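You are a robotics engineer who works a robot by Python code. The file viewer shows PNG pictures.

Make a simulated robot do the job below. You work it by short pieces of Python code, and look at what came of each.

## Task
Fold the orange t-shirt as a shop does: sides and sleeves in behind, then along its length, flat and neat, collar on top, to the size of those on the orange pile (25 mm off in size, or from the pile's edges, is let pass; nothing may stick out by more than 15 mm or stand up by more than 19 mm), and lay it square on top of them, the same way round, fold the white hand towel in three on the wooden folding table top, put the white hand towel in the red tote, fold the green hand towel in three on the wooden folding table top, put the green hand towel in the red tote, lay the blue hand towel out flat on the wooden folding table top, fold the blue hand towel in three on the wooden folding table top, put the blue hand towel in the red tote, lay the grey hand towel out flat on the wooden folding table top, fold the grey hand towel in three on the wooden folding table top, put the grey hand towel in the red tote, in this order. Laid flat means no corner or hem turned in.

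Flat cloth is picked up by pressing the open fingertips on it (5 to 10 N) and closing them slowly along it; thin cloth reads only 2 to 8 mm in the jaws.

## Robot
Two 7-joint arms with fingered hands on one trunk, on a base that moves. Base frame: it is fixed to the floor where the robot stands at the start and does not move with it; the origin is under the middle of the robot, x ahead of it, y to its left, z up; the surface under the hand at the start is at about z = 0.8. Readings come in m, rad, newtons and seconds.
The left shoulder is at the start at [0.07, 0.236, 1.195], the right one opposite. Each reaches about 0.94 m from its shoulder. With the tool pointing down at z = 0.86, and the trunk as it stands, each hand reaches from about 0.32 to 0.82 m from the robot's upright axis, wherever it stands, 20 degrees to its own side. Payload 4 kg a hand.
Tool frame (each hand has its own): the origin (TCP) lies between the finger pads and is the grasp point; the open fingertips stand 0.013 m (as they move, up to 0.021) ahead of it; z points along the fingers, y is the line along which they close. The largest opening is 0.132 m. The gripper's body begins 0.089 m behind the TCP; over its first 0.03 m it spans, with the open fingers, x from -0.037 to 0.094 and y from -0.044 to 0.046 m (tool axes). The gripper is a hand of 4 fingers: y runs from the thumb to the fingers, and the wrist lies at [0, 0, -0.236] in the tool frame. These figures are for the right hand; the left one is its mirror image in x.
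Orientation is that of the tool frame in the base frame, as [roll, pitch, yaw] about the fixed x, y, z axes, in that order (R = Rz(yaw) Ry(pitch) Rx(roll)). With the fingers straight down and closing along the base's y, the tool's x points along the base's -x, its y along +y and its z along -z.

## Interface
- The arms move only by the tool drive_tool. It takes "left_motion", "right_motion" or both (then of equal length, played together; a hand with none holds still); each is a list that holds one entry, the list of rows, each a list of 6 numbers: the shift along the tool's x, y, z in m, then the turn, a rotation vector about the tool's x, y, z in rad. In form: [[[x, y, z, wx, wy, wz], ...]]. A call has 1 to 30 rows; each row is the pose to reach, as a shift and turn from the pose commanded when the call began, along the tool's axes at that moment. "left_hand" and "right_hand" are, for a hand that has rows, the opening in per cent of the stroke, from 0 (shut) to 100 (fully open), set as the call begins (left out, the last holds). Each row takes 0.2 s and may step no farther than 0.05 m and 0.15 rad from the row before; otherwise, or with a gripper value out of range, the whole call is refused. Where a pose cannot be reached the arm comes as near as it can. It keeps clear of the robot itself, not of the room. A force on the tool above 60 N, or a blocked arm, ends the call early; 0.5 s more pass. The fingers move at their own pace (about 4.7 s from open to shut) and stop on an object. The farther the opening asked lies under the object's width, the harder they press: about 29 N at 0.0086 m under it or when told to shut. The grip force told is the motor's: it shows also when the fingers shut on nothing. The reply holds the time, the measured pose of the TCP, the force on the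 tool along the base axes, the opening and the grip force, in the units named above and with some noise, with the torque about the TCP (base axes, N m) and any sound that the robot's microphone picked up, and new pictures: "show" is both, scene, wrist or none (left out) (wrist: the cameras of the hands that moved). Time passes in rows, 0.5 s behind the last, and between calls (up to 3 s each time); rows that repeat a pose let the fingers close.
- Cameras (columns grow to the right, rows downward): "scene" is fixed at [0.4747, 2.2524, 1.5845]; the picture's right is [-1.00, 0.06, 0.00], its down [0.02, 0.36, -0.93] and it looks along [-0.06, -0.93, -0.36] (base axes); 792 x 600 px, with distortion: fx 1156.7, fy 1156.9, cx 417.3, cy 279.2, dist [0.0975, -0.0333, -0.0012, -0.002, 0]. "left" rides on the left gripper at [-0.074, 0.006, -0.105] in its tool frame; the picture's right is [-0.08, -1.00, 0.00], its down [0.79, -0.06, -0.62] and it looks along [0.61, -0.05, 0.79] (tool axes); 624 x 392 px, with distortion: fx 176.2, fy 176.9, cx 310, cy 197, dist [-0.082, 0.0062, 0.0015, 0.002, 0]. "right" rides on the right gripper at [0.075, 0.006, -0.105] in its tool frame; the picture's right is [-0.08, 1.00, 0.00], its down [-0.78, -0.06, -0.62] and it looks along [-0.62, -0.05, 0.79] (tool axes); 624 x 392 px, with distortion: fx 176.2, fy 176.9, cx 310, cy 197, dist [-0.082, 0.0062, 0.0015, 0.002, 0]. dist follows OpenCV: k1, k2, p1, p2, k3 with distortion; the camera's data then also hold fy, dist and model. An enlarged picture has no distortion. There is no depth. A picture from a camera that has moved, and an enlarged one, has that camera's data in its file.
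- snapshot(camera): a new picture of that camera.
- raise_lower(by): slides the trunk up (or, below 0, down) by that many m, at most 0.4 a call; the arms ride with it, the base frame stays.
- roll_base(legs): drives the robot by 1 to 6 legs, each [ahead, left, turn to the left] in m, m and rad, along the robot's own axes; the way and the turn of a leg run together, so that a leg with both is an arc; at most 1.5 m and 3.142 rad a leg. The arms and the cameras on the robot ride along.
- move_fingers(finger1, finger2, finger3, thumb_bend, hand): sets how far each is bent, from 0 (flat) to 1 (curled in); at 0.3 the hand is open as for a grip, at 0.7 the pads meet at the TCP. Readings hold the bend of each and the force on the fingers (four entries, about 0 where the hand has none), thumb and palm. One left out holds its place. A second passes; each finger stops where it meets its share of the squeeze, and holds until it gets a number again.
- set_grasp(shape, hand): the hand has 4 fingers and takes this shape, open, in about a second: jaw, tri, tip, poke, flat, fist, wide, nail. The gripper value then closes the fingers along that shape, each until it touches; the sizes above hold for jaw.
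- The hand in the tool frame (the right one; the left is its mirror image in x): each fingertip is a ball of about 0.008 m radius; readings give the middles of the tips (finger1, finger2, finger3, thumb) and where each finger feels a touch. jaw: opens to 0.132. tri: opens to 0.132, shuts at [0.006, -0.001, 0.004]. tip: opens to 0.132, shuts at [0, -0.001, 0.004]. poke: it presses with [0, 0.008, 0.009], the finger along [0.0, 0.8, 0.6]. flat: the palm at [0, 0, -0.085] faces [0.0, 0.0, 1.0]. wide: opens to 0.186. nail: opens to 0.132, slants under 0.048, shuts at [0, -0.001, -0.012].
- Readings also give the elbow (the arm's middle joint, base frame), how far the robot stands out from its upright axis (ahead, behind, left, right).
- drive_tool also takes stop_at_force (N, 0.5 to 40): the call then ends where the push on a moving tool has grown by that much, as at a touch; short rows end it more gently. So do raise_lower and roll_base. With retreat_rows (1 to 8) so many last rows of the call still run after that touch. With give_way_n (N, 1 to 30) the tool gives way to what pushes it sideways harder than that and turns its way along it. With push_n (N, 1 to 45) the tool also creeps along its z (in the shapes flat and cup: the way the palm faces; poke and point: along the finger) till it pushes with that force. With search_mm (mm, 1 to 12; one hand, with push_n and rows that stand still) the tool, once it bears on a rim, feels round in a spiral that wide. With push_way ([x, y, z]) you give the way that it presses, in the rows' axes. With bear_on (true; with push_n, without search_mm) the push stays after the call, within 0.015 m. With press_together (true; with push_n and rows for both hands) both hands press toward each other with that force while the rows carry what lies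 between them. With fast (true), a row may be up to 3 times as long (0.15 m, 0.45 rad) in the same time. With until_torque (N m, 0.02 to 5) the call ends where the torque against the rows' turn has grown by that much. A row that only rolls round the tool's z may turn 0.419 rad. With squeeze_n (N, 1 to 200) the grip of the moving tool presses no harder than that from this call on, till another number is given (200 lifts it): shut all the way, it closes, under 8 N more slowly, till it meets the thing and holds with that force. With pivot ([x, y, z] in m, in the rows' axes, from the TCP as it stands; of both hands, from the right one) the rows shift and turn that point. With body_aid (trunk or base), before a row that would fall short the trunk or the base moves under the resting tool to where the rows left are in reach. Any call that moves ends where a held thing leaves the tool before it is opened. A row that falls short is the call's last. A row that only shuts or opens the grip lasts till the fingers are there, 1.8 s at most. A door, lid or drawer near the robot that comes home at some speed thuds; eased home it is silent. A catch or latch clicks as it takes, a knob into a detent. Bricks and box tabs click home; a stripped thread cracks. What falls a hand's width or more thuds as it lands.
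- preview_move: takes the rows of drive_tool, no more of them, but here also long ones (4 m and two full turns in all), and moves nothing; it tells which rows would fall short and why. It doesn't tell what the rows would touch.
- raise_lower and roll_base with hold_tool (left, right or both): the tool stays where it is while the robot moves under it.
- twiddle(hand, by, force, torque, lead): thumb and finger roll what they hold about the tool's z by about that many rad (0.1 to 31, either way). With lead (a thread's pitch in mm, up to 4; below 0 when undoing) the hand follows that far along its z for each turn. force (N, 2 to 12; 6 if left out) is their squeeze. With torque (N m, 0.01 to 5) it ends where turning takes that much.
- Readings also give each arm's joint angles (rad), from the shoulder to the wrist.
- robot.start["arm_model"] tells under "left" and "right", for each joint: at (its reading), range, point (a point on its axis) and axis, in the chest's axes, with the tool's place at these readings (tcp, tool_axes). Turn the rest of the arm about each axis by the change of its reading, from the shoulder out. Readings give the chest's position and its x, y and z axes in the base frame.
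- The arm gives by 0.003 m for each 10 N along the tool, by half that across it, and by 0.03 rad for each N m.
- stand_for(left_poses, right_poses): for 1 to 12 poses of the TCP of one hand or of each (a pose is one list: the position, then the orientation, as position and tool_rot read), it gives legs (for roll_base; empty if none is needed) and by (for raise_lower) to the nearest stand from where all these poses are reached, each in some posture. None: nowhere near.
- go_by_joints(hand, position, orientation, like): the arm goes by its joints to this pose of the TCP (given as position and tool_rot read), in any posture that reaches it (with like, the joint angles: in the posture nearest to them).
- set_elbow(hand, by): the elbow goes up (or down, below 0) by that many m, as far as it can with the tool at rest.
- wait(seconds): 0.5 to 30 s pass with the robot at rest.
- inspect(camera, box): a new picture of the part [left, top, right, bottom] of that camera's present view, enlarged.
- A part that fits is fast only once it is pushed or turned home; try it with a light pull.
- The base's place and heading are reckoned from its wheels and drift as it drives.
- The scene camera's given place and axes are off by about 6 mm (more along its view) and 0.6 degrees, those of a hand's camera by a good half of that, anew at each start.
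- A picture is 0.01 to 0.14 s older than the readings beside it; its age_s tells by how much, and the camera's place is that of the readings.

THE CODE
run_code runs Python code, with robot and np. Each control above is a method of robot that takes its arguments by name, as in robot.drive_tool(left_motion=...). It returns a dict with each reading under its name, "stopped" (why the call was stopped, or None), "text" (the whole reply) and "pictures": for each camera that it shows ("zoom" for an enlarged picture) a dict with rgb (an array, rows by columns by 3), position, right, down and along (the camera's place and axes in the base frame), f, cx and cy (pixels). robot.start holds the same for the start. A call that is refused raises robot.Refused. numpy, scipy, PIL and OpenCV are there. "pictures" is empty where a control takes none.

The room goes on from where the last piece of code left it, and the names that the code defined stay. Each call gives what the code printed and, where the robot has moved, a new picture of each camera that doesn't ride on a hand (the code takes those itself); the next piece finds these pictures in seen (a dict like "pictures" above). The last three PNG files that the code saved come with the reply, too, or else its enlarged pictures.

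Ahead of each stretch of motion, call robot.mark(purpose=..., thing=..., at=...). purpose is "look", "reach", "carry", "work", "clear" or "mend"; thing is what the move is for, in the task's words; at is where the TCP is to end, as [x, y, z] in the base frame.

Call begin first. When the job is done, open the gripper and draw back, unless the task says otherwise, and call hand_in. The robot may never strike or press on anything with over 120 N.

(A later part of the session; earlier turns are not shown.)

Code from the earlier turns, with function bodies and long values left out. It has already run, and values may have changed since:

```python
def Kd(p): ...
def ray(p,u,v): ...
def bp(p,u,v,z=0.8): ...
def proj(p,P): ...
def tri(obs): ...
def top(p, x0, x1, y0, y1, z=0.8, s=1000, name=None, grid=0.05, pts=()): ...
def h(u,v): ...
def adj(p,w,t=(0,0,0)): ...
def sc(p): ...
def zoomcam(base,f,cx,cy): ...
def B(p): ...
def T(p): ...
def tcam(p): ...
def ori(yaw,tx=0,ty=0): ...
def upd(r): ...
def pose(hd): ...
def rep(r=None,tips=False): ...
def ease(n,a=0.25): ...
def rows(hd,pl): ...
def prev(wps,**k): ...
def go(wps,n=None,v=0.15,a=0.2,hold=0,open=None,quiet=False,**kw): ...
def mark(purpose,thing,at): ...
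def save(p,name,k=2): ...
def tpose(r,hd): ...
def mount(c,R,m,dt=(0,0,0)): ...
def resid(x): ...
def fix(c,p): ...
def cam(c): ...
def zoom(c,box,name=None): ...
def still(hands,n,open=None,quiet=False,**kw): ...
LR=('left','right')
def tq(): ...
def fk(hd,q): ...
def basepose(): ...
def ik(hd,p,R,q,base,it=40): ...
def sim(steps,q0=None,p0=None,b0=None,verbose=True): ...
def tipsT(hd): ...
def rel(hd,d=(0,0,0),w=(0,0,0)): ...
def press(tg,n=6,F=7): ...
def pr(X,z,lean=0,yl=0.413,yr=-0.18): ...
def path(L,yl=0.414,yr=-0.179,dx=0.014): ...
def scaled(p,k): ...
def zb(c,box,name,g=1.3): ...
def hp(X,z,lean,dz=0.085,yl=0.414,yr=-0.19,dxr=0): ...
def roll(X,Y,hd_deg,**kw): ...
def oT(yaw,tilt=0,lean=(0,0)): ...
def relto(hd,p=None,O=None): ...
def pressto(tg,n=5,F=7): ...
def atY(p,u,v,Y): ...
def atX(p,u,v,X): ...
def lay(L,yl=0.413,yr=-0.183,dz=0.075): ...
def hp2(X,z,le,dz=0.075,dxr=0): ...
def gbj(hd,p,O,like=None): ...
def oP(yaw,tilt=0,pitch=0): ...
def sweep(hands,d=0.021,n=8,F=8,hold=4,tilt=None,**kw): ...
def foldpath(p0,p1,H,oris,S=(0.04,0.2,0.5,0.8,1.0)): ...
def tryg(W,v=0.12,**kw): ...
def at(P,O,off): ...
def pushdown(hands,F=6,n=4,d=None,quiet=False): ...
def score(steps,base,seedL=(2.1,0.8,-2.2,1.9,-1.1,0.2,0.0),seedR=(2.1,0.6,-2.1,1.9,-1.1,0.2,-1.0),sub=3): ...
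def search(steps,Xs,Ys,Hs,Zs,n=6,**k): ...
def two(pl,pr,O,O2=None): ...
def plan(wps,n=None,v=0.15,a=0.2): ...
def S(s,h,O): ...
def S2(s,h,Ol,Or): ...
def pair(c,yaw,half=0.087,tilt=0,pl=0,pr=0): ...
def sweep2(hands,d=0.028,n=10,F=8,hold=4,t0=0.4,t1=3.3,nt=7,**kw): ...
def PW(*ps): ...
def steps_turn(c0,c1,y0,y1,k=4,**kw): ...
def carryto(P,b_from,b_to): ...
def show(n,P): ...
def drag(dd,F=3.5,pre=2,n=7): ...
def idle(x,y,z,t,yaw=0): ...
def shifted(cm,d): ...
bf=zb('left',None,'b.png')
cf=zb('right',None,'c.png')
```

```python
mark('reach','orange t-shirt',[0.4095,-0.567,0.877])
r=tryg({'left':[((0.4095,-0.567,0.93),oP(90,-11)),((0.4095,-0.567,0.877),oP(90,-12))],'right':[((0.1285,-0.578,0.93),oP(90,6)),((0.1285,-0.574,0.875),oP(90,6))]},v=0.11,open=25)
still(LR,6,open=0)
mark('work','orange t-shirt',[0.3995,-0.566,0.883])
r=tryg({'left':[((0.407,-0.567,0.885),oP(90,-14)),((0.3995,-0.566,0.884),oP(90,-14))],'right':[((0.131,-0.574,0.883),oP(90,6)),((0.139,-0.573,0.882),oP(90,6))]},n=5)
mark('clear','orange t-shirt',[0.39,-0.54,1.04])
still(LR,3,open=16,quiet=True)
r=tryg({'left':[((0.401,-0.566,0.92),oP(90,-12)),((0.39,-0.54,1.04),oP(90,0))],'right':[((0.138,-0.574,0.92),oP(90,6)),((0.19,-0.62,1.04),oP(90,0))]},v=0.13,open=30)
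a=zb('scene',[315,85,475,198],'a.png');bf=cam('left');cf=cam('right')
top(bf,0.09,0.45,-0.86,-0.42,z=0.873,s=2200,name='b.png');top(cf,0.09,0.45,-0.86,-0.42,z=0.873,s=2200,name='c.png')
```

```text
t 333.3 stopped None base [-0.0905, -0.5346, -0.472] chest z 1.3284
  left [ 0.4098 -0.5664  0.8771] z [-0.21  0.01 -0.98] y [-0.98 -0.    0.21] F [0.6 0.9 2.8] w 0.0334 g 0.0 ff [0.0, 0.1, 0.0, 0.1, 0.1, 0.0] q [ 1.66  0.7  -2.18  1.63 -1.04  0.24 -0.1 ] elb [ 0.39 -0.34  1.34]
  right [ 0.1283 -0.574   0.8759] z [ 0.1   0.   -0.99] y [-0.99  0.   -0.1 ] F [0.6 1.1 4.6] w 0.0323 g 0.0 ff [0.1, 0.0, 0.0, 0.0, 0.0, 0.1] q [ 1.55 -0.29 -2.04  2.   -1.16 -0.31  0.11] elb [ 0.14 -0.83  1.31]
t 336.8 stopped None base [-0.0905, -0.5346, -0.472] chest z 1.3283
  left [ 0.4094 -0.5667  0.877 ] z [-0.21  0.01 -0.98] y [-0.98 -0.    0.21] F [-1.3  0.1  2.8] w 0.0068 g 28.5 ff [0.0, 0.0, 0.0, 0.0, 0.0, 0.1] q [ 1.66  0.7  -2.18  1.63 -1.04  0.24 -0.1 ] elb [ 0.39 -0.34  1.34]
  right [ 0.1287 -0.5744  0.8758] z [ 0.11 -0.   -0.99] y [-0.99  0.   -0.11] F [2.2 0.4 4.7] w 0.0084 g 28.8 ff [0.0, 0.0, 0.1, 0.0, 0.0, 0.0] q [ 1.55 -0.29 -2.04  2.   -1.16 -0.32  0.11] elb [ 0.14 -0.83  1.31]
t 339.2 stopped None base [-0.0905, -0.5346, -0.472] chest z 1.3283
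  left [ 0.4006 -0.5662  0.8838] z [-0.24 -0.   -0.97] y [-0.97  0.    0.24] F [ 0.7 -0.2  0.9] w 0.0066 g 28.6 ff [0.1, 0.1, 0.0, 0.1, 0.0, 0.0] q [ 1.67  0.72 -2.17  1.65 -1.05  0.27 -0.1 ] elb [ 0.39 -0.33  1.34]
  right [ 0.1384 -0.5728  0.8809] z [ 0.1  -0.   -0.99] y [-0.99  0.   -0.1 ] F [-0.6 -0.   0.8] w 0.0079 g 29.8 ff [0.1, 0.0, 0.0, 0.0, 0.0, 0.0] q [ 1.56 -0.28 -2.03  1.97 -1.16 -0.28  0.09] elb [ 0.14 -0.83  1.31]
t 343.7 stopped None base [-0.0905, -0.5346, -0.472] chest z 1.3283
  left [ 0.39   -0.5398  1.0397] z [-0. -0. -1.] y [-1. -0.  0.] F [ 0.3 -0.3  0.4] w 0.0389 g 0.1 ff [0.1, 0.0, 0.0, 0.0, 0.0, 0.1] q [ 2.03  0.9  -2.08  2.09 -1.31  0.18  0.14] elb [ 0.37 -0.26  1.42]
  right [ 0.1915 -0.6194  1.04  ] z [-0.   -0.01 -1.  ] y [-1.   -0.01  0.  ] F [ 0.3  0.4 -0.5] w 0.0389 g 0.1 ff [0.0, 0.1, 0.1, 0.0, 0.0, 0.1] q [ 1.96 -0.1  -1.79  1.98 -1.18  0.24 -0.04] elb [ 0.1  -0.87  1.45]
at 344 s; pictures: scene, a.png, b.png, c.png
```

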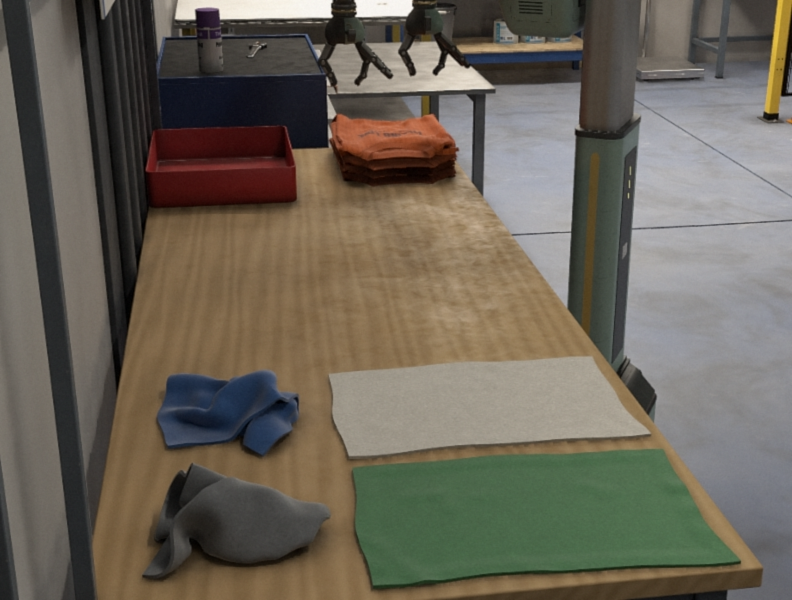

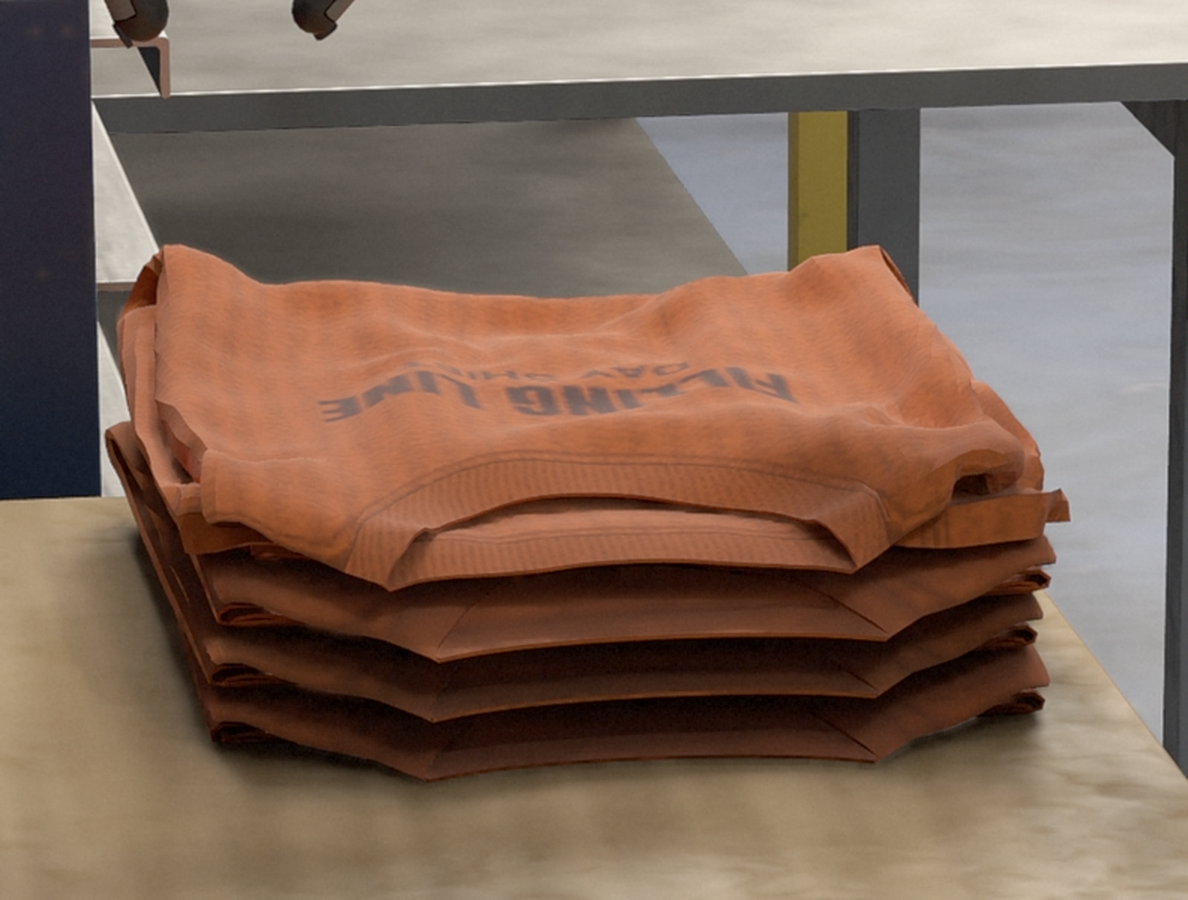

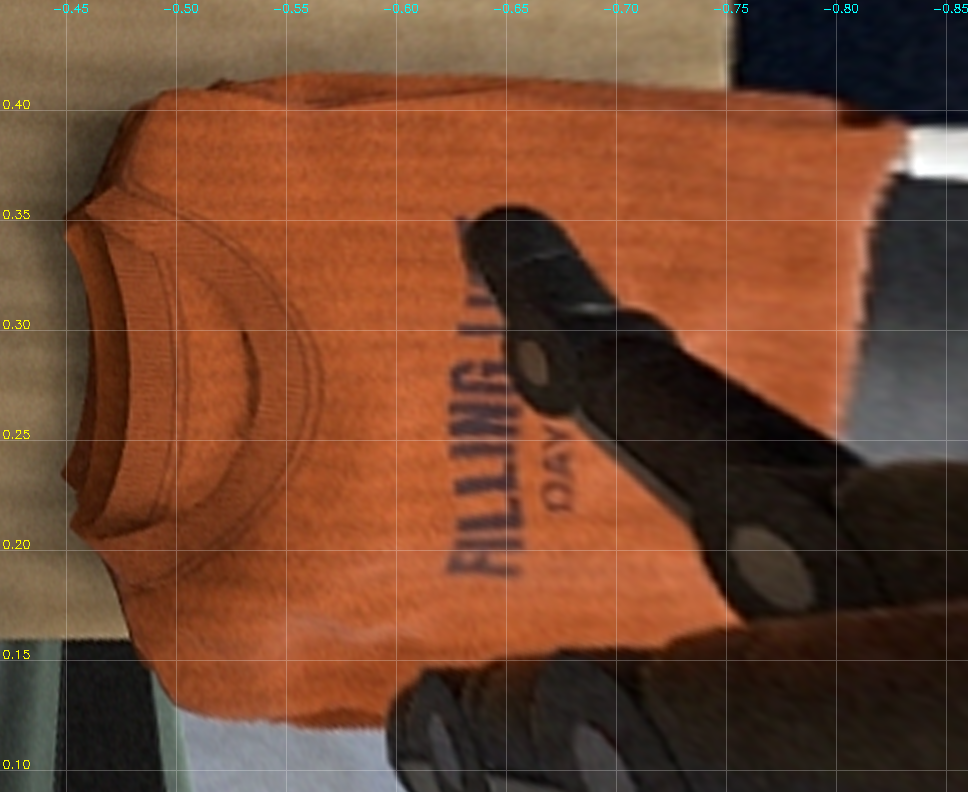

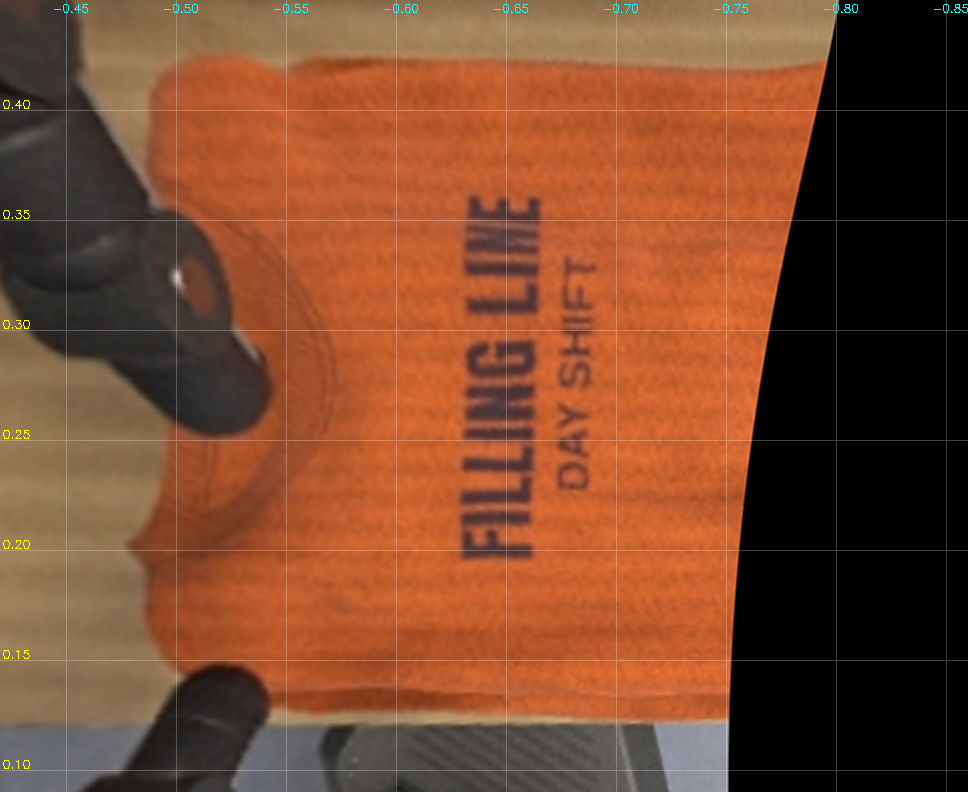

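```python
b=zb('left',[170,20,350,250],'b.png');c=zb('right',[170,0,370,215],'c.png')
a2=zb('scene',[320,105,390,170],'a.png',g=1.6)
```

```text
at 344 s; pictures: b.png, c.png, a.png
```

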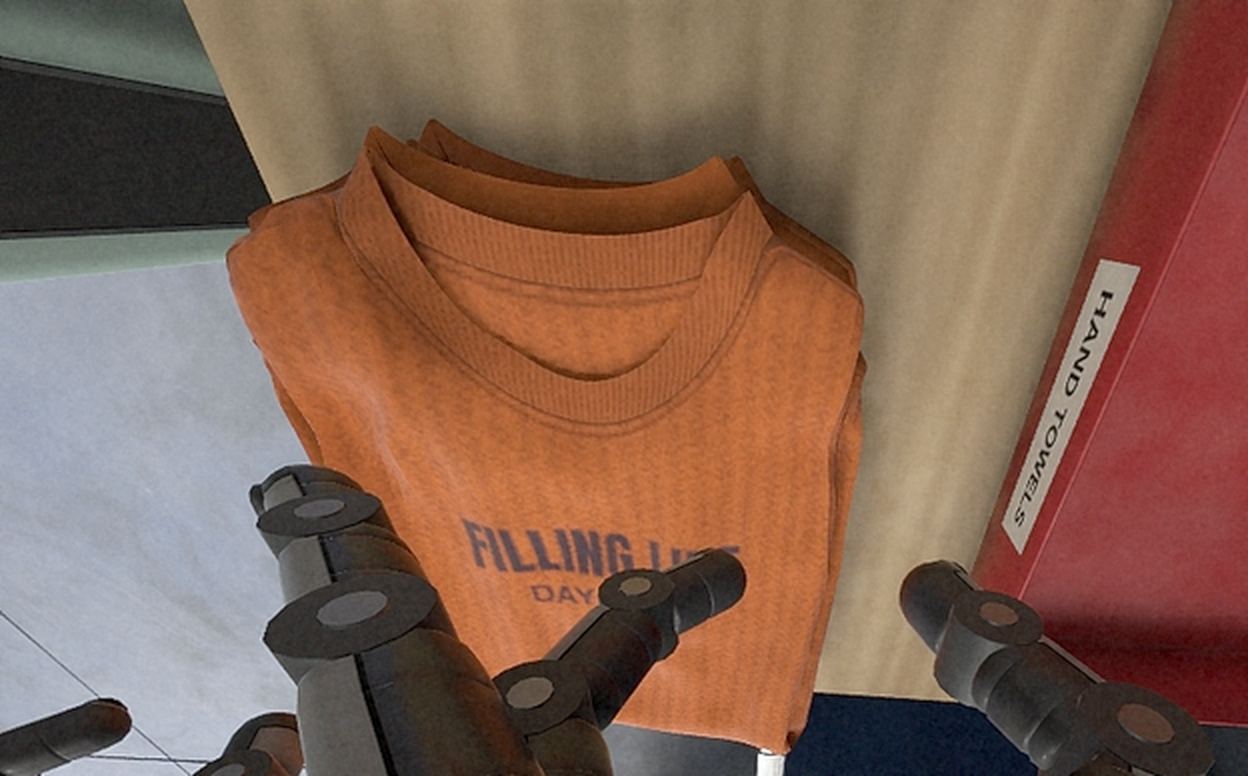

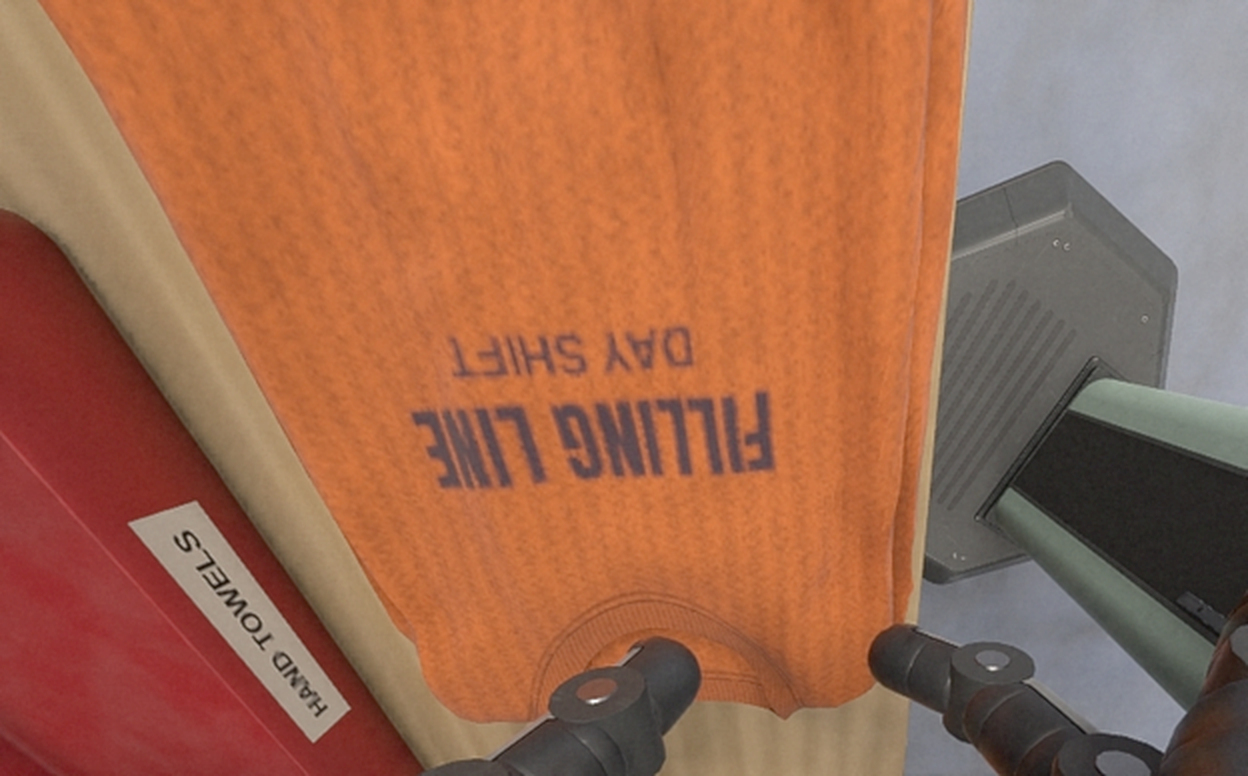

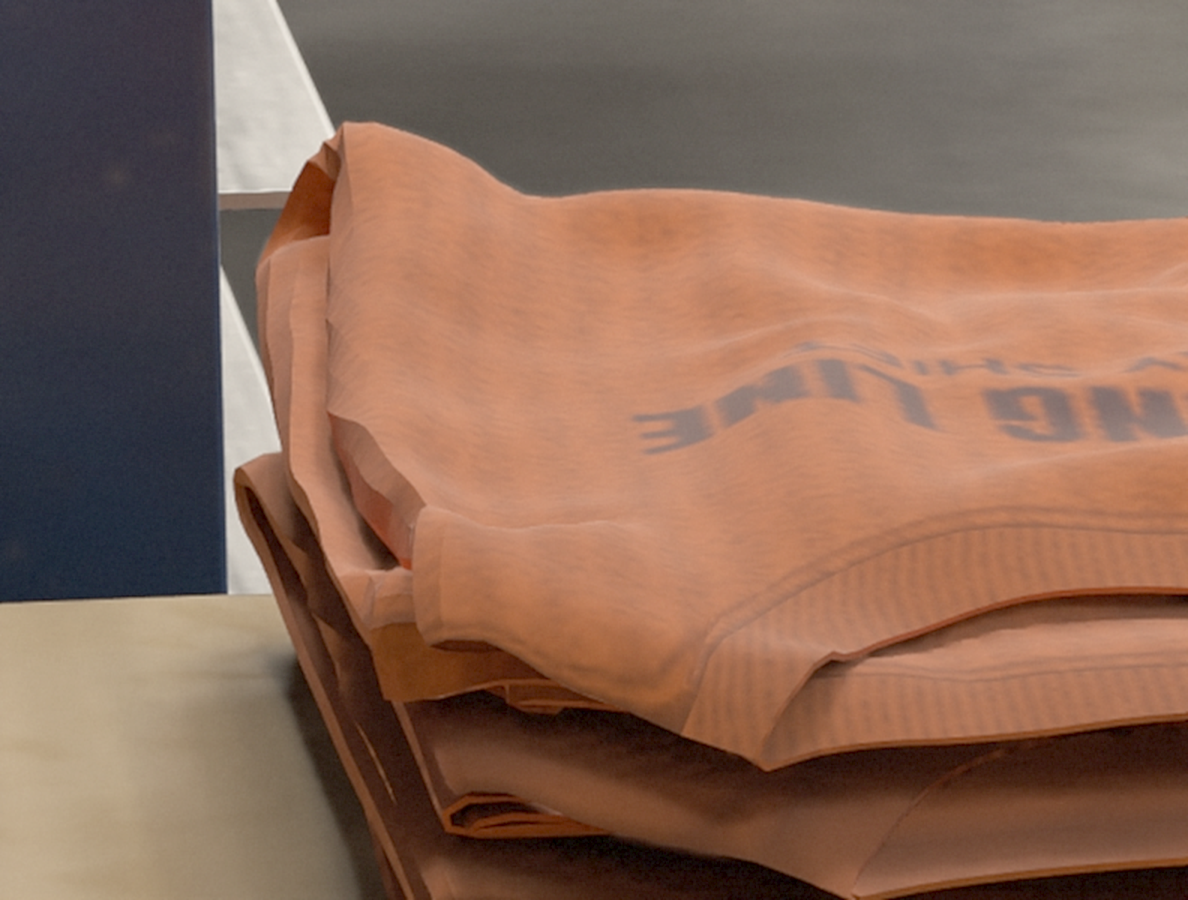

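```python
print(bp(b,722,157,0.849).round(3),bp(b,792,752,0.903).round(3),bp(b,617,722,0.885).round(3),bp(b,740,548,0.884).round(3),bp(b,463,521,0.888).round(3),bp(b,590,420,0.89).round(3))
dY=-0.423-bp(b,722,157,0.849)[1];print(dY)
for nm,u,v,Y in [('corner',360,122,-0.798),('fold',650,188,-0.79),('fold mid',1050,220,-0.785),('E',643,452,-0.62),('N',775,398,-0.62),('G',1040,440,-0.62),('collar low',1000,510,-0.562),('shoulder',430,507,-0.51),('side',332,415,-0.62),('side2',328,320,-0.70)]:
    print(nm,atY(a2,u,v,Y+dY).round(4))
for nm,u,v,Y in [('near corner',875,246,-0.785),('near sh',960,425,-0.53),('F',795,400,-0.617),('ridge',690,278,-0.77)]: print(nm,atY(a,u,v,Y+dY).round(4))
```

```text
[ 0.342 -0.448  0.849] [ 0.397 -0.788  0.903] [ 0.26  -0.786  0.885] [ 0.355 -0.622  0.884] [ 0.201 -0.615  0.888] [ 0.282 -0.552  0.89 ]
0.02499077128934124
corner [ 0.3985 -0.773   0.9066]
fold [ 0.3447 -0.765   0.8941]
fold mid [ 0.2695 -0.76    0.8867]
E [ 0.3653 -0.595   0.8855]
N [ 0.3415 -0.595   0.8946]
G [ 0.2938 -0.595   0.8853]
collar low [ 0.3088 -0.537   0.8873]
shoulder [ 0.4142 -0.485   0.9044]
side [ 0.4208 -0.595   0.8942]
side2 [ 0.414  -0.675   0.8923]
near corner [ 0.1497 -0.76    0.9013]
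near sh [ 0.1658 -0.505   0.8992]
F [ 0.2061 -0.592   0.888 ]
ridge [ 0.2185 -0.745   0.8953]
at 344 s; pictures: none, as the robot has not moved
```

```python
mark('work','orange t-shirt',[0.386,-0.803,0.881])
O=oP(90,-8)
r=tryg({'left':[((0.388,-0.74,0.94),O),((0.388,-0.765,0.905),O)]},v=0.14,open=8,quiet=True)
r=tryg({'left':[((0.387,-0.783,0.887),O),((0.386,-0.803,0.880),O)]},v=0.035,hold=1)
a=zb('scene',[315,85,475,198],'a.png');b=zb('left',[215,90,405,250],'b.png')
```

```text
t 348.4 stopped None base [-0.0905, -0.5345, -0.472] chest z 1.3286
  left [ 0.3865 -0.8021  0.8814] z [-0.14  0.   -0.99] y [-0.99 -0.    0.14] F [-0.3  2.5  4.7] w 0.011 g 0.0 ff [0.0, 0.1, 0.0, 0.0, 0.0, 0.0] q [ 1.57  0.06 -2.13  1.03 -1.07  0.41  0.04] elb [ 0.34 -0.55  1.31]
  right [ 0.1905 -0.6193  1.04  ] z [ 0. -0. -1.] y [-1.   -0.01 -0.  ] F [ 0.2  0.5 -0.4] w 0.0389 g 0.1 ff [0.0, 0.0, 0.0, 0.0, 0.0, 0.0] q [ 1.96 -0.11 -1.79  1.98 -1.18  0.24 -0.04] elb [ 0.1  -0.87  1.45]
at 349 s; pictures: scene, a.png, b.png
```

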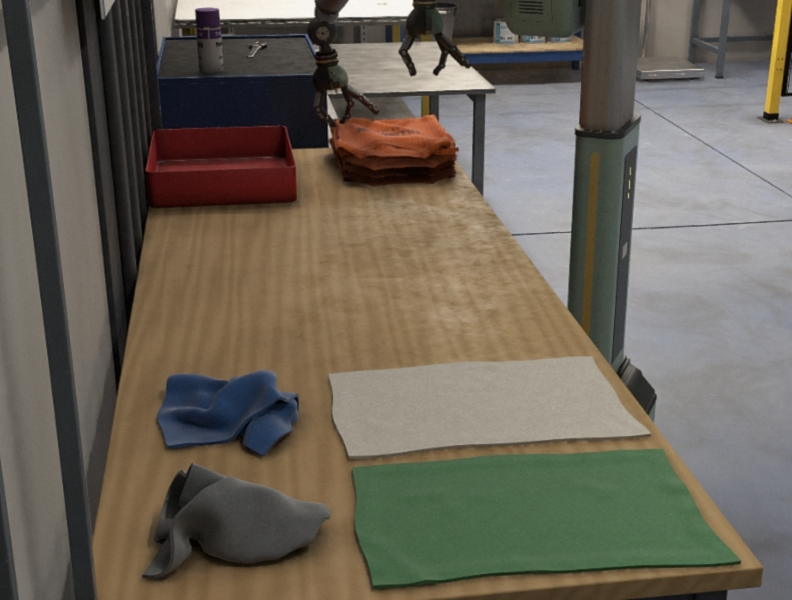

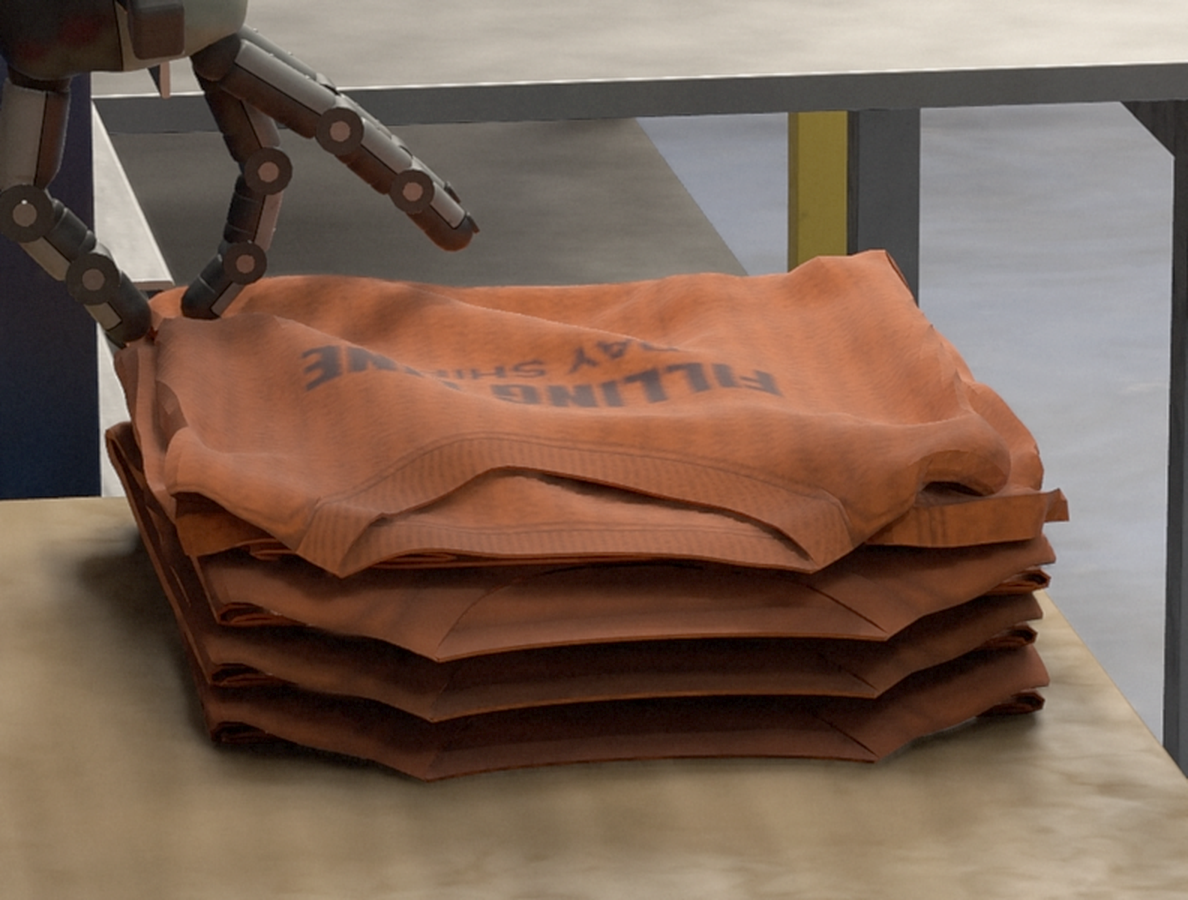

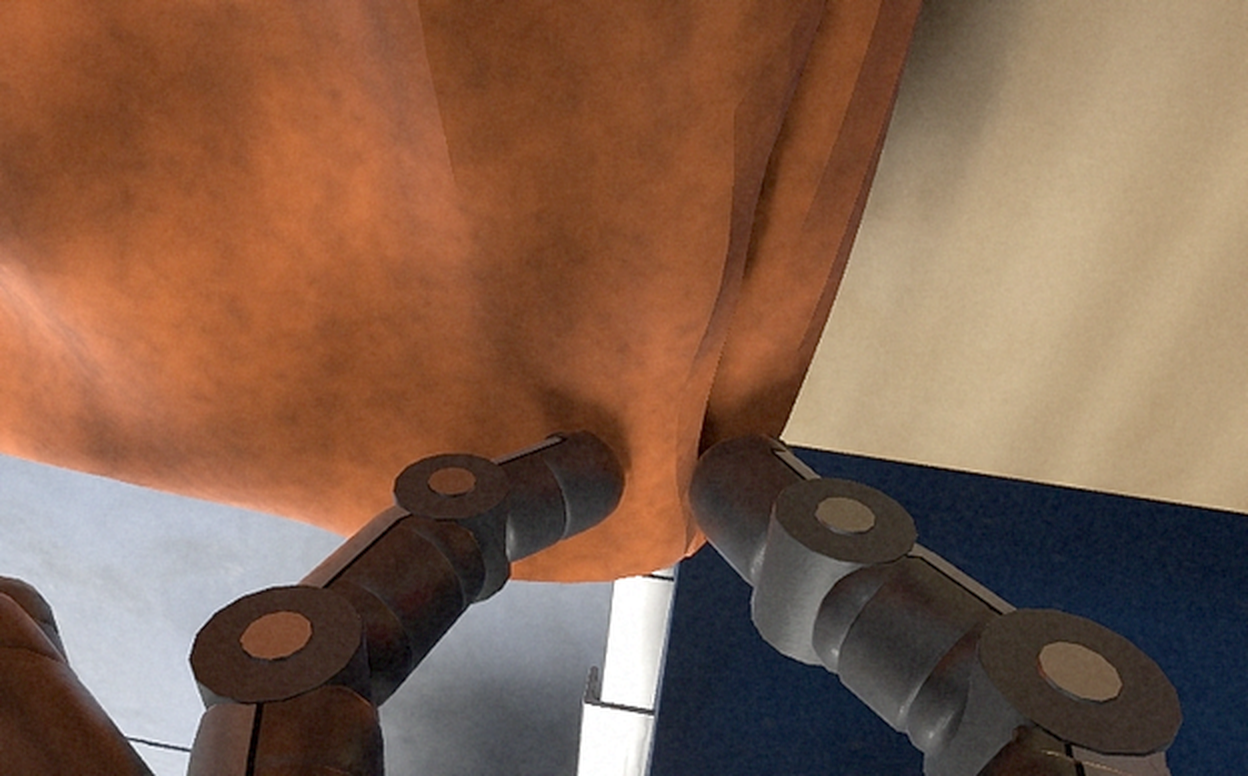

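```python
mark('clear','orange t-shirt',[0.39,-0.60,1.04])
r=tryg({'left':[((0.386,-0.803,0.925),O),((0.39,-0.74,0.99),oP(90,-4)),((0.39,-0.56,1.04),oP(90,0))]},v=0.15,open=25)
a=zb('scene',[315,85,475,198],'a.png');bf=cam('left');cf=cam('right')
top(bf,0.09,0.45,-0.86,-0.42,z=0.878,s=2200,name='b.png');top(cf,0.09,0.45,-0.86,-0.42,z=0.878,s=2200,name='c.png')
```

```text
t 351.7 stopped None base [-0.0905, -0.5346, -0.472] chest z 1.3297
  left [ 0.3895 -0.5594  1.0377] z [ 0.  0. -1.] y [-1.    0.01 -0.  ] F [ 0.2 -0.   0.4] w 0.0321 g 0.1 ff [0.1, 0.0, 0.1, 0.0, 0.1, 0.0] q [ 2.01  0.83 -2.07  2.06 -1.3   0.18  0.16] elb [ 0.37 -0.28  1.42]
  right [ 0.1911 -0.6194  1.0399] z [ 0. -0. -1.] y [-1.   -0.01 -0.  ] F [0.3 0.2 0. ] w 0.0389 g 0.0 ff [0.0, 0.0, 0.0, 0.0, 0.0, 0.0] q [ 1.95 -0.1  -1.79  1.98 -1.18  0.24 -0.04] elb [ 0.1  -0.87  1.45]
at 352 s; pictures: scene, a.png, b.png, c.png
```

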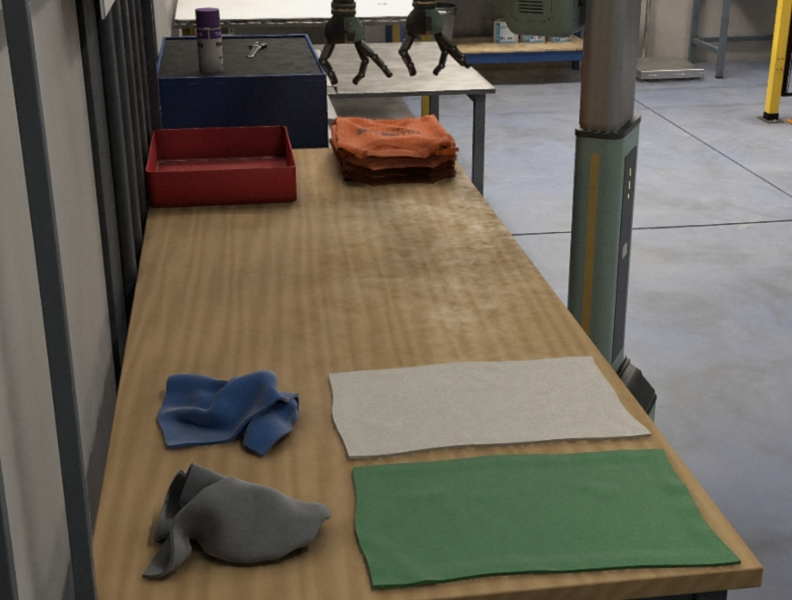

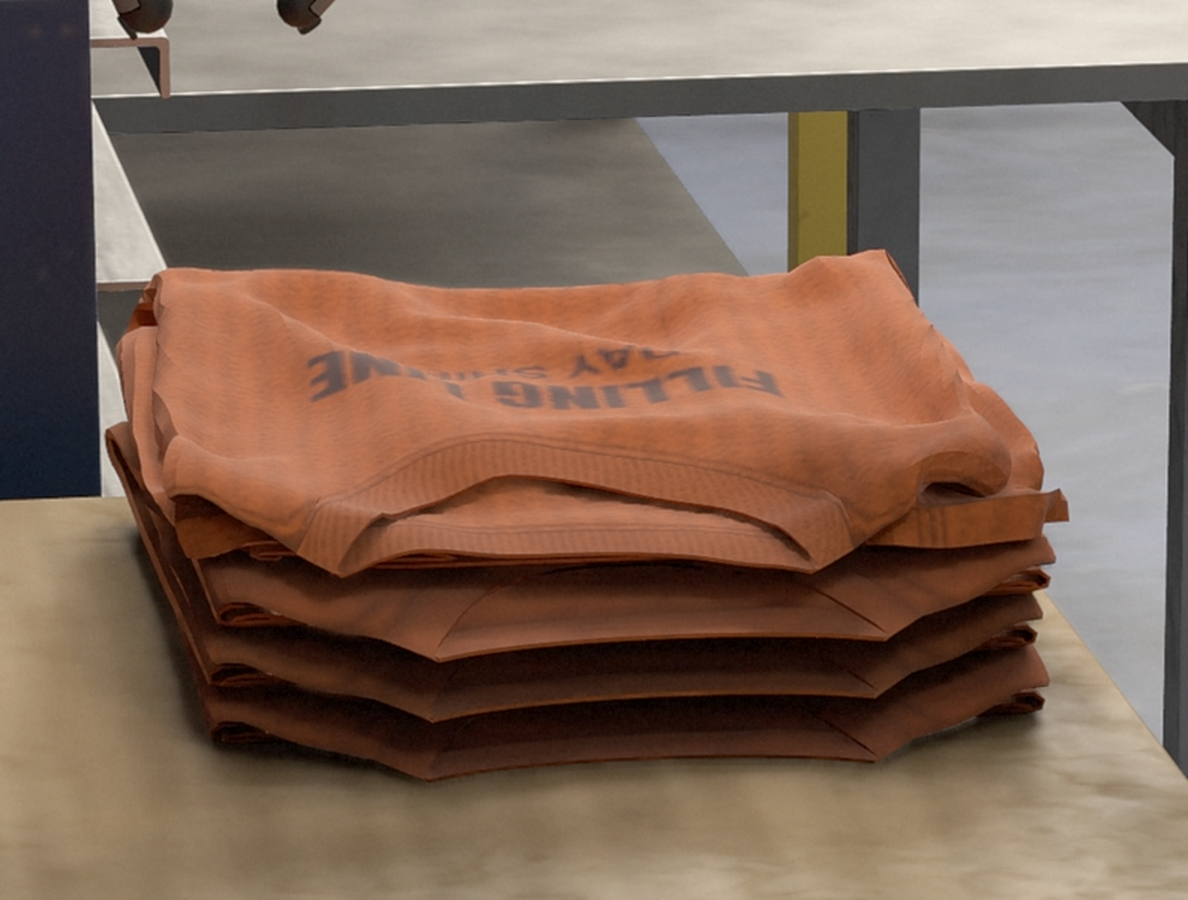

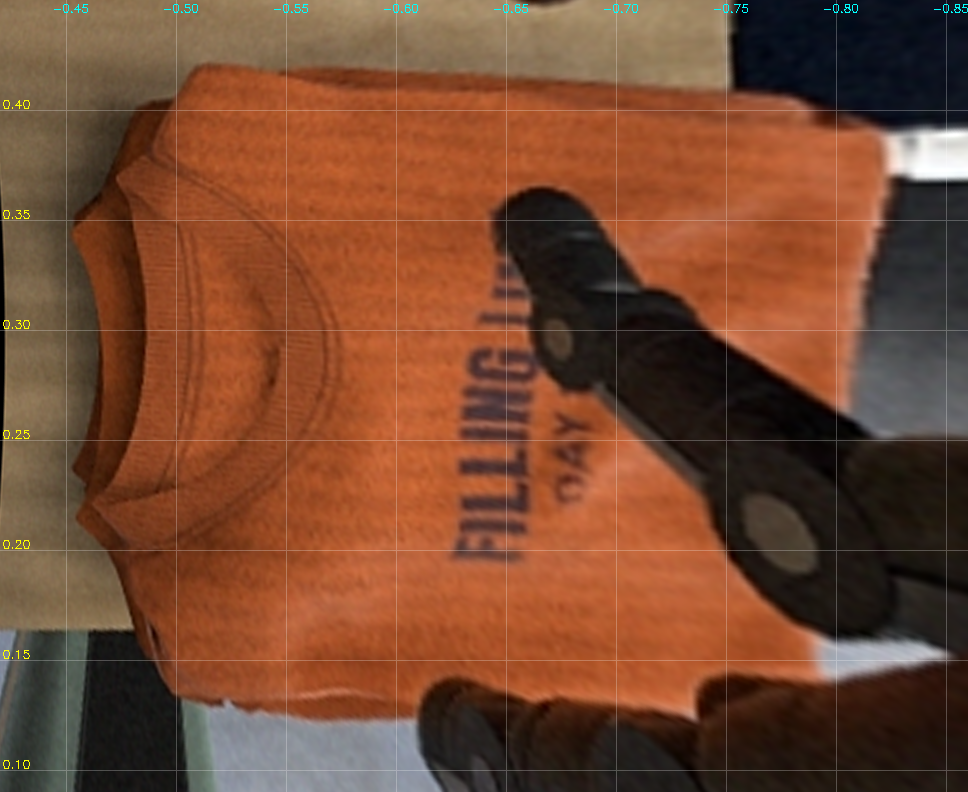

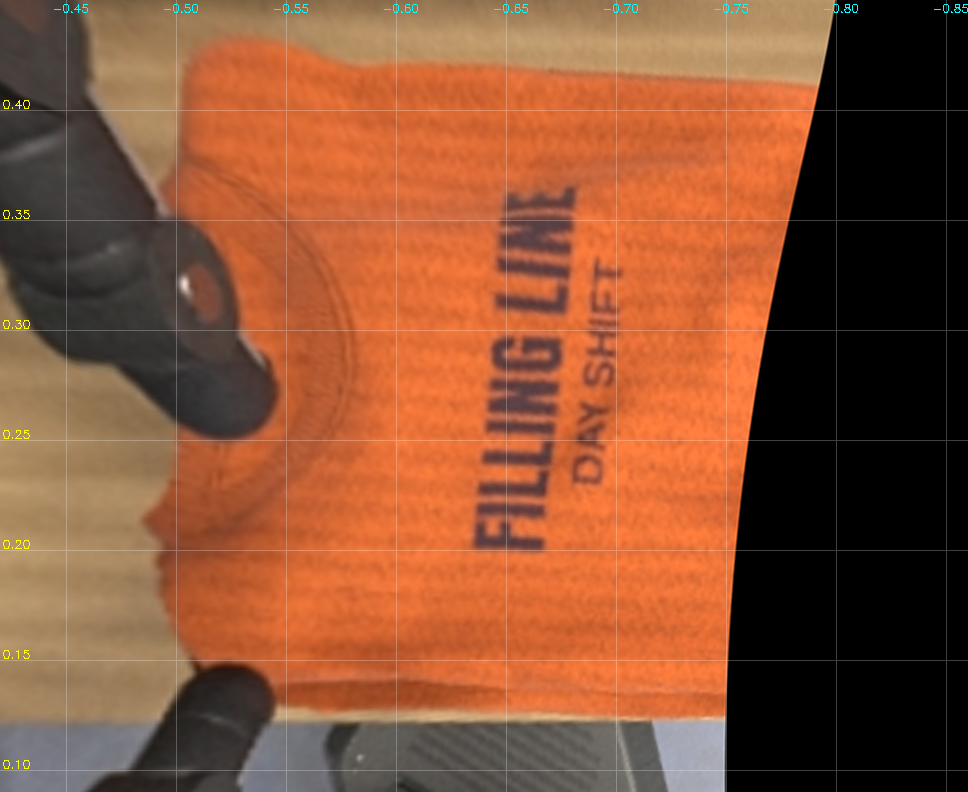

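```python
for nm,u,v,Y in [('corner',175,268,-0.775),('ridge',250,303,-0.70),('ridge2',430,318,-0.70),('sh',180,437,-0.50)]: print(nm,atY(a,u,v,Y).round(4))
mark('mend','orange t-shirt',[0.403,-0.548,0.884])
r=tryg({'left':[((0.411,-0.56,0.93),oP(90,-12)),((0.411,-0.56,0.877),oP(90,-13))]},v=0.11,open=25,quiet=True)
still(['left'],6,open=0)
r=tryg({'left':[((0.409,-0.558,0.886),oP(90,-15)),((0.401,-0.547,0.885),oP(90,-15))]},n=5)
a=zb('scene',[315,85,475,198],'a.png');b=zb('left',None,'b.png')
```

```text
corner [ 0.3975 -0.775   0.8978]
ridge [ 0.3788 -0.7     0.9019]
ridge2 [ 0.3164 -0.7     0.8946]
sh [ 0.4223 -0.5     0.9054]
t 357.2 stopped None base [-0.0905, -0.5346, -0.472] chest z 1.3275
  left [ 0.4117 -0.5607  0.8787] z [-0.22 -0.   -0.98] y [-0.98 -0.    0.22] F [-1.5 -0.4  2.8] w 0.0004 g 28.9 ff [0.1, 0.0, 0.0, 0.0, 0.0, 0.1] q [ 1.65  0.73 -2.17  1.63 -1.05  0.25 -0.13] elb [ 0.39 -0.33  1.33]
  right [ 0.1909 -0.6193  1.04  ] z [ 0. -0. -1.] y [-1.   -0.01 -0.  ] F [0.5 0.7 0.3] w 0.0389 g 0.0 ff [0.1, 0.1, 0.0, 0.0, 0.1, 0.0] q [ 1.96 -0.1  -1.79  1.98 -1.18  0.24 -0.04] elb [ 0.1  -0.87  1.45]
t 358.8 stopped None base [-0.0905, -0.5346, -0.472] chest z 1.3289
  left [ 0.4011 -0.5473  0.8842] z [-0.26  0.   -0.97] y [-0.97 -0.    0.26] F [ 0.2 -0.8  0.5] w 0.0004 g 29.0 ff [0.1, 0.0, 0.0, 0.1, 0.1, 0.0] q [ 1.67  0.76 -2.19  1.66 -1.05  0.29 -0.13] elb [ 0.39 -0.32  1.34]
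  right [ 0.191  -0.6192  1.0401] z [ 0. -0. -1.] y [-1.   -0.01 -0.  ] F [0.3 0.5 0.1] w 0.0389 g 0.0 ff [0.0, 0.0, 0.0, 0.1, 0.0, 0.0] q [ 1.95 -0.1  -1.79  1.99 -1.18  0.24 -0.04] elb [ 0.1  -0.87  1.45]
at 359 s; pictures: scene, a.png, b.png
```

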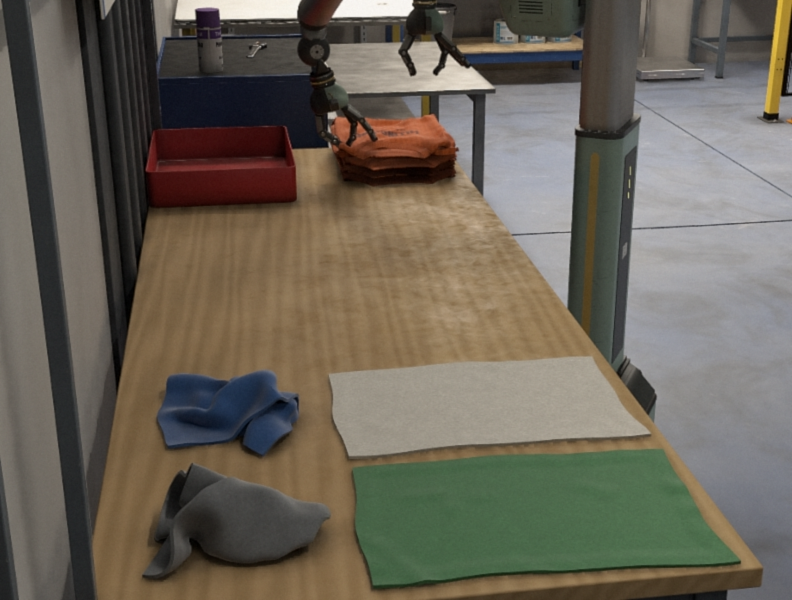

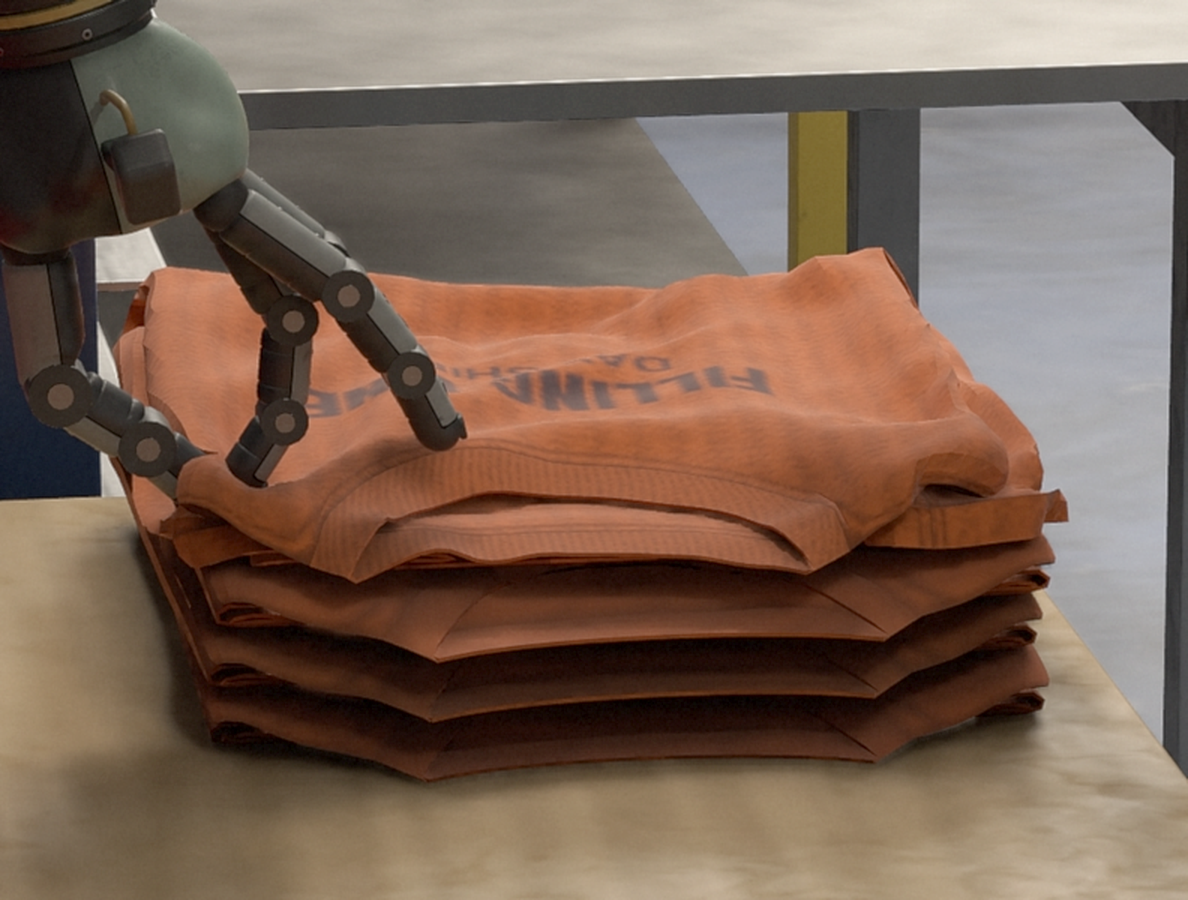

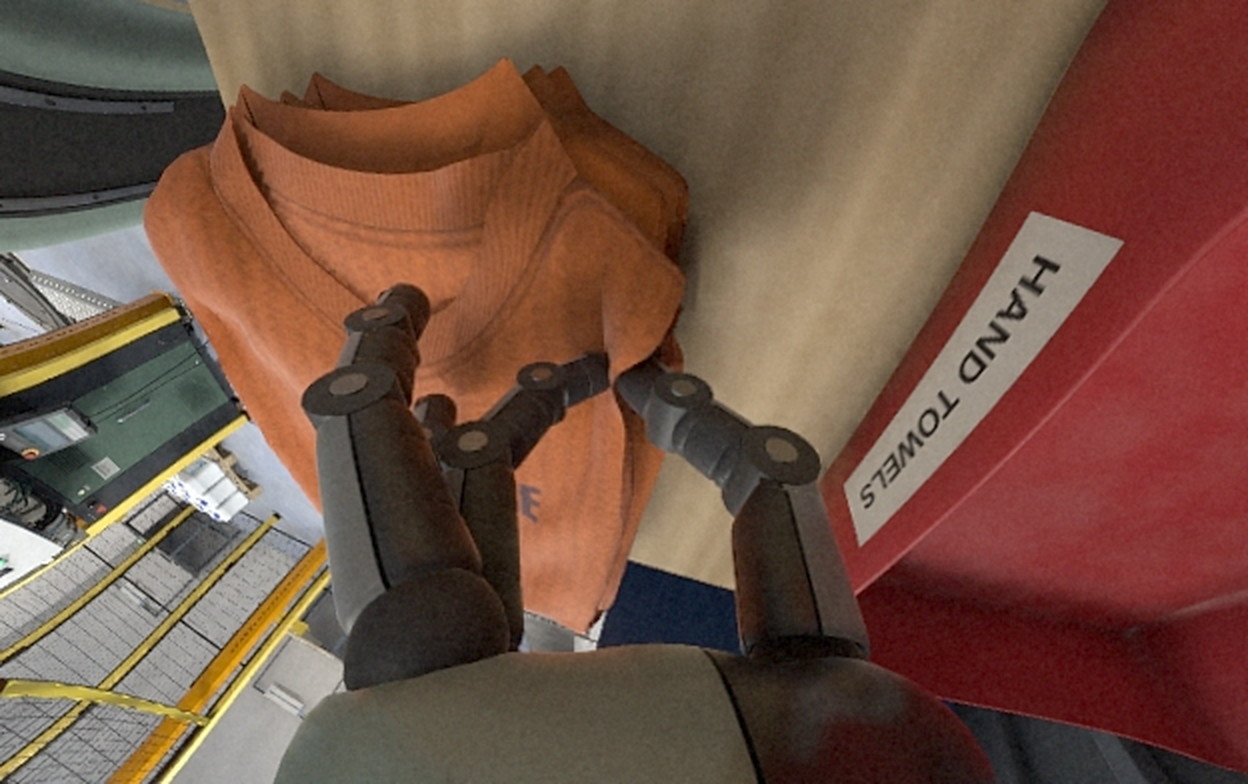

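```python
mark('clear','orange t-shirt',[0.39,-0.54,1.04])
still(['left'],3,open=14,quiet=True)
r=tryg({'left':[((0.401,-0.547,0.925),oP(90,-13)),((0.39,-0.56,1.04),oP(90,0))]},v=0.13,open=25)
a=zb('scene',[315,85,475,198],'a.png');bf=cam('left');b=zb('left',[170,0,370,250],'c.png')
top(bf,0.09,0.45,-0.86,-0.42,z=0.875,s=2200,name='b.png');
```

```text
t 363.0 stopped None base [-0.0905, -0.5346, -0.472] chest z 1.3288
  left [ 0.3897 -0.5598  1.0403] z [-0. -0. -1.] y [-1. -0.  0.] F [0.2 0.1 0.5] w 0.0323 g 0.1 ff [0.1, 0.0, 0.0, 0.1, 0.0, 0.1] q [ 2.01  0.84 -2.06  2.06 -1.3   0.18  0.17] elb [ 0.37 -0.28  1.42]
  right [ 0.1912 -0.6193  1.0399] z [ 0. -0. -1.] y [-1.   -0.01 -0.  ] F [0.5 0.6 0. ] w 0.0389 g 0.0 ff [0.0, 0.0, 0.1, 0.0, 0.0, 0.0] q [ 1.95 -0.1  -1.79  1.98 -1.18  0.24 -0.04] elb [ 0.1  -0.87  1.45]
at 363 s; pictures: scene, a.png, c.png, b.png
```

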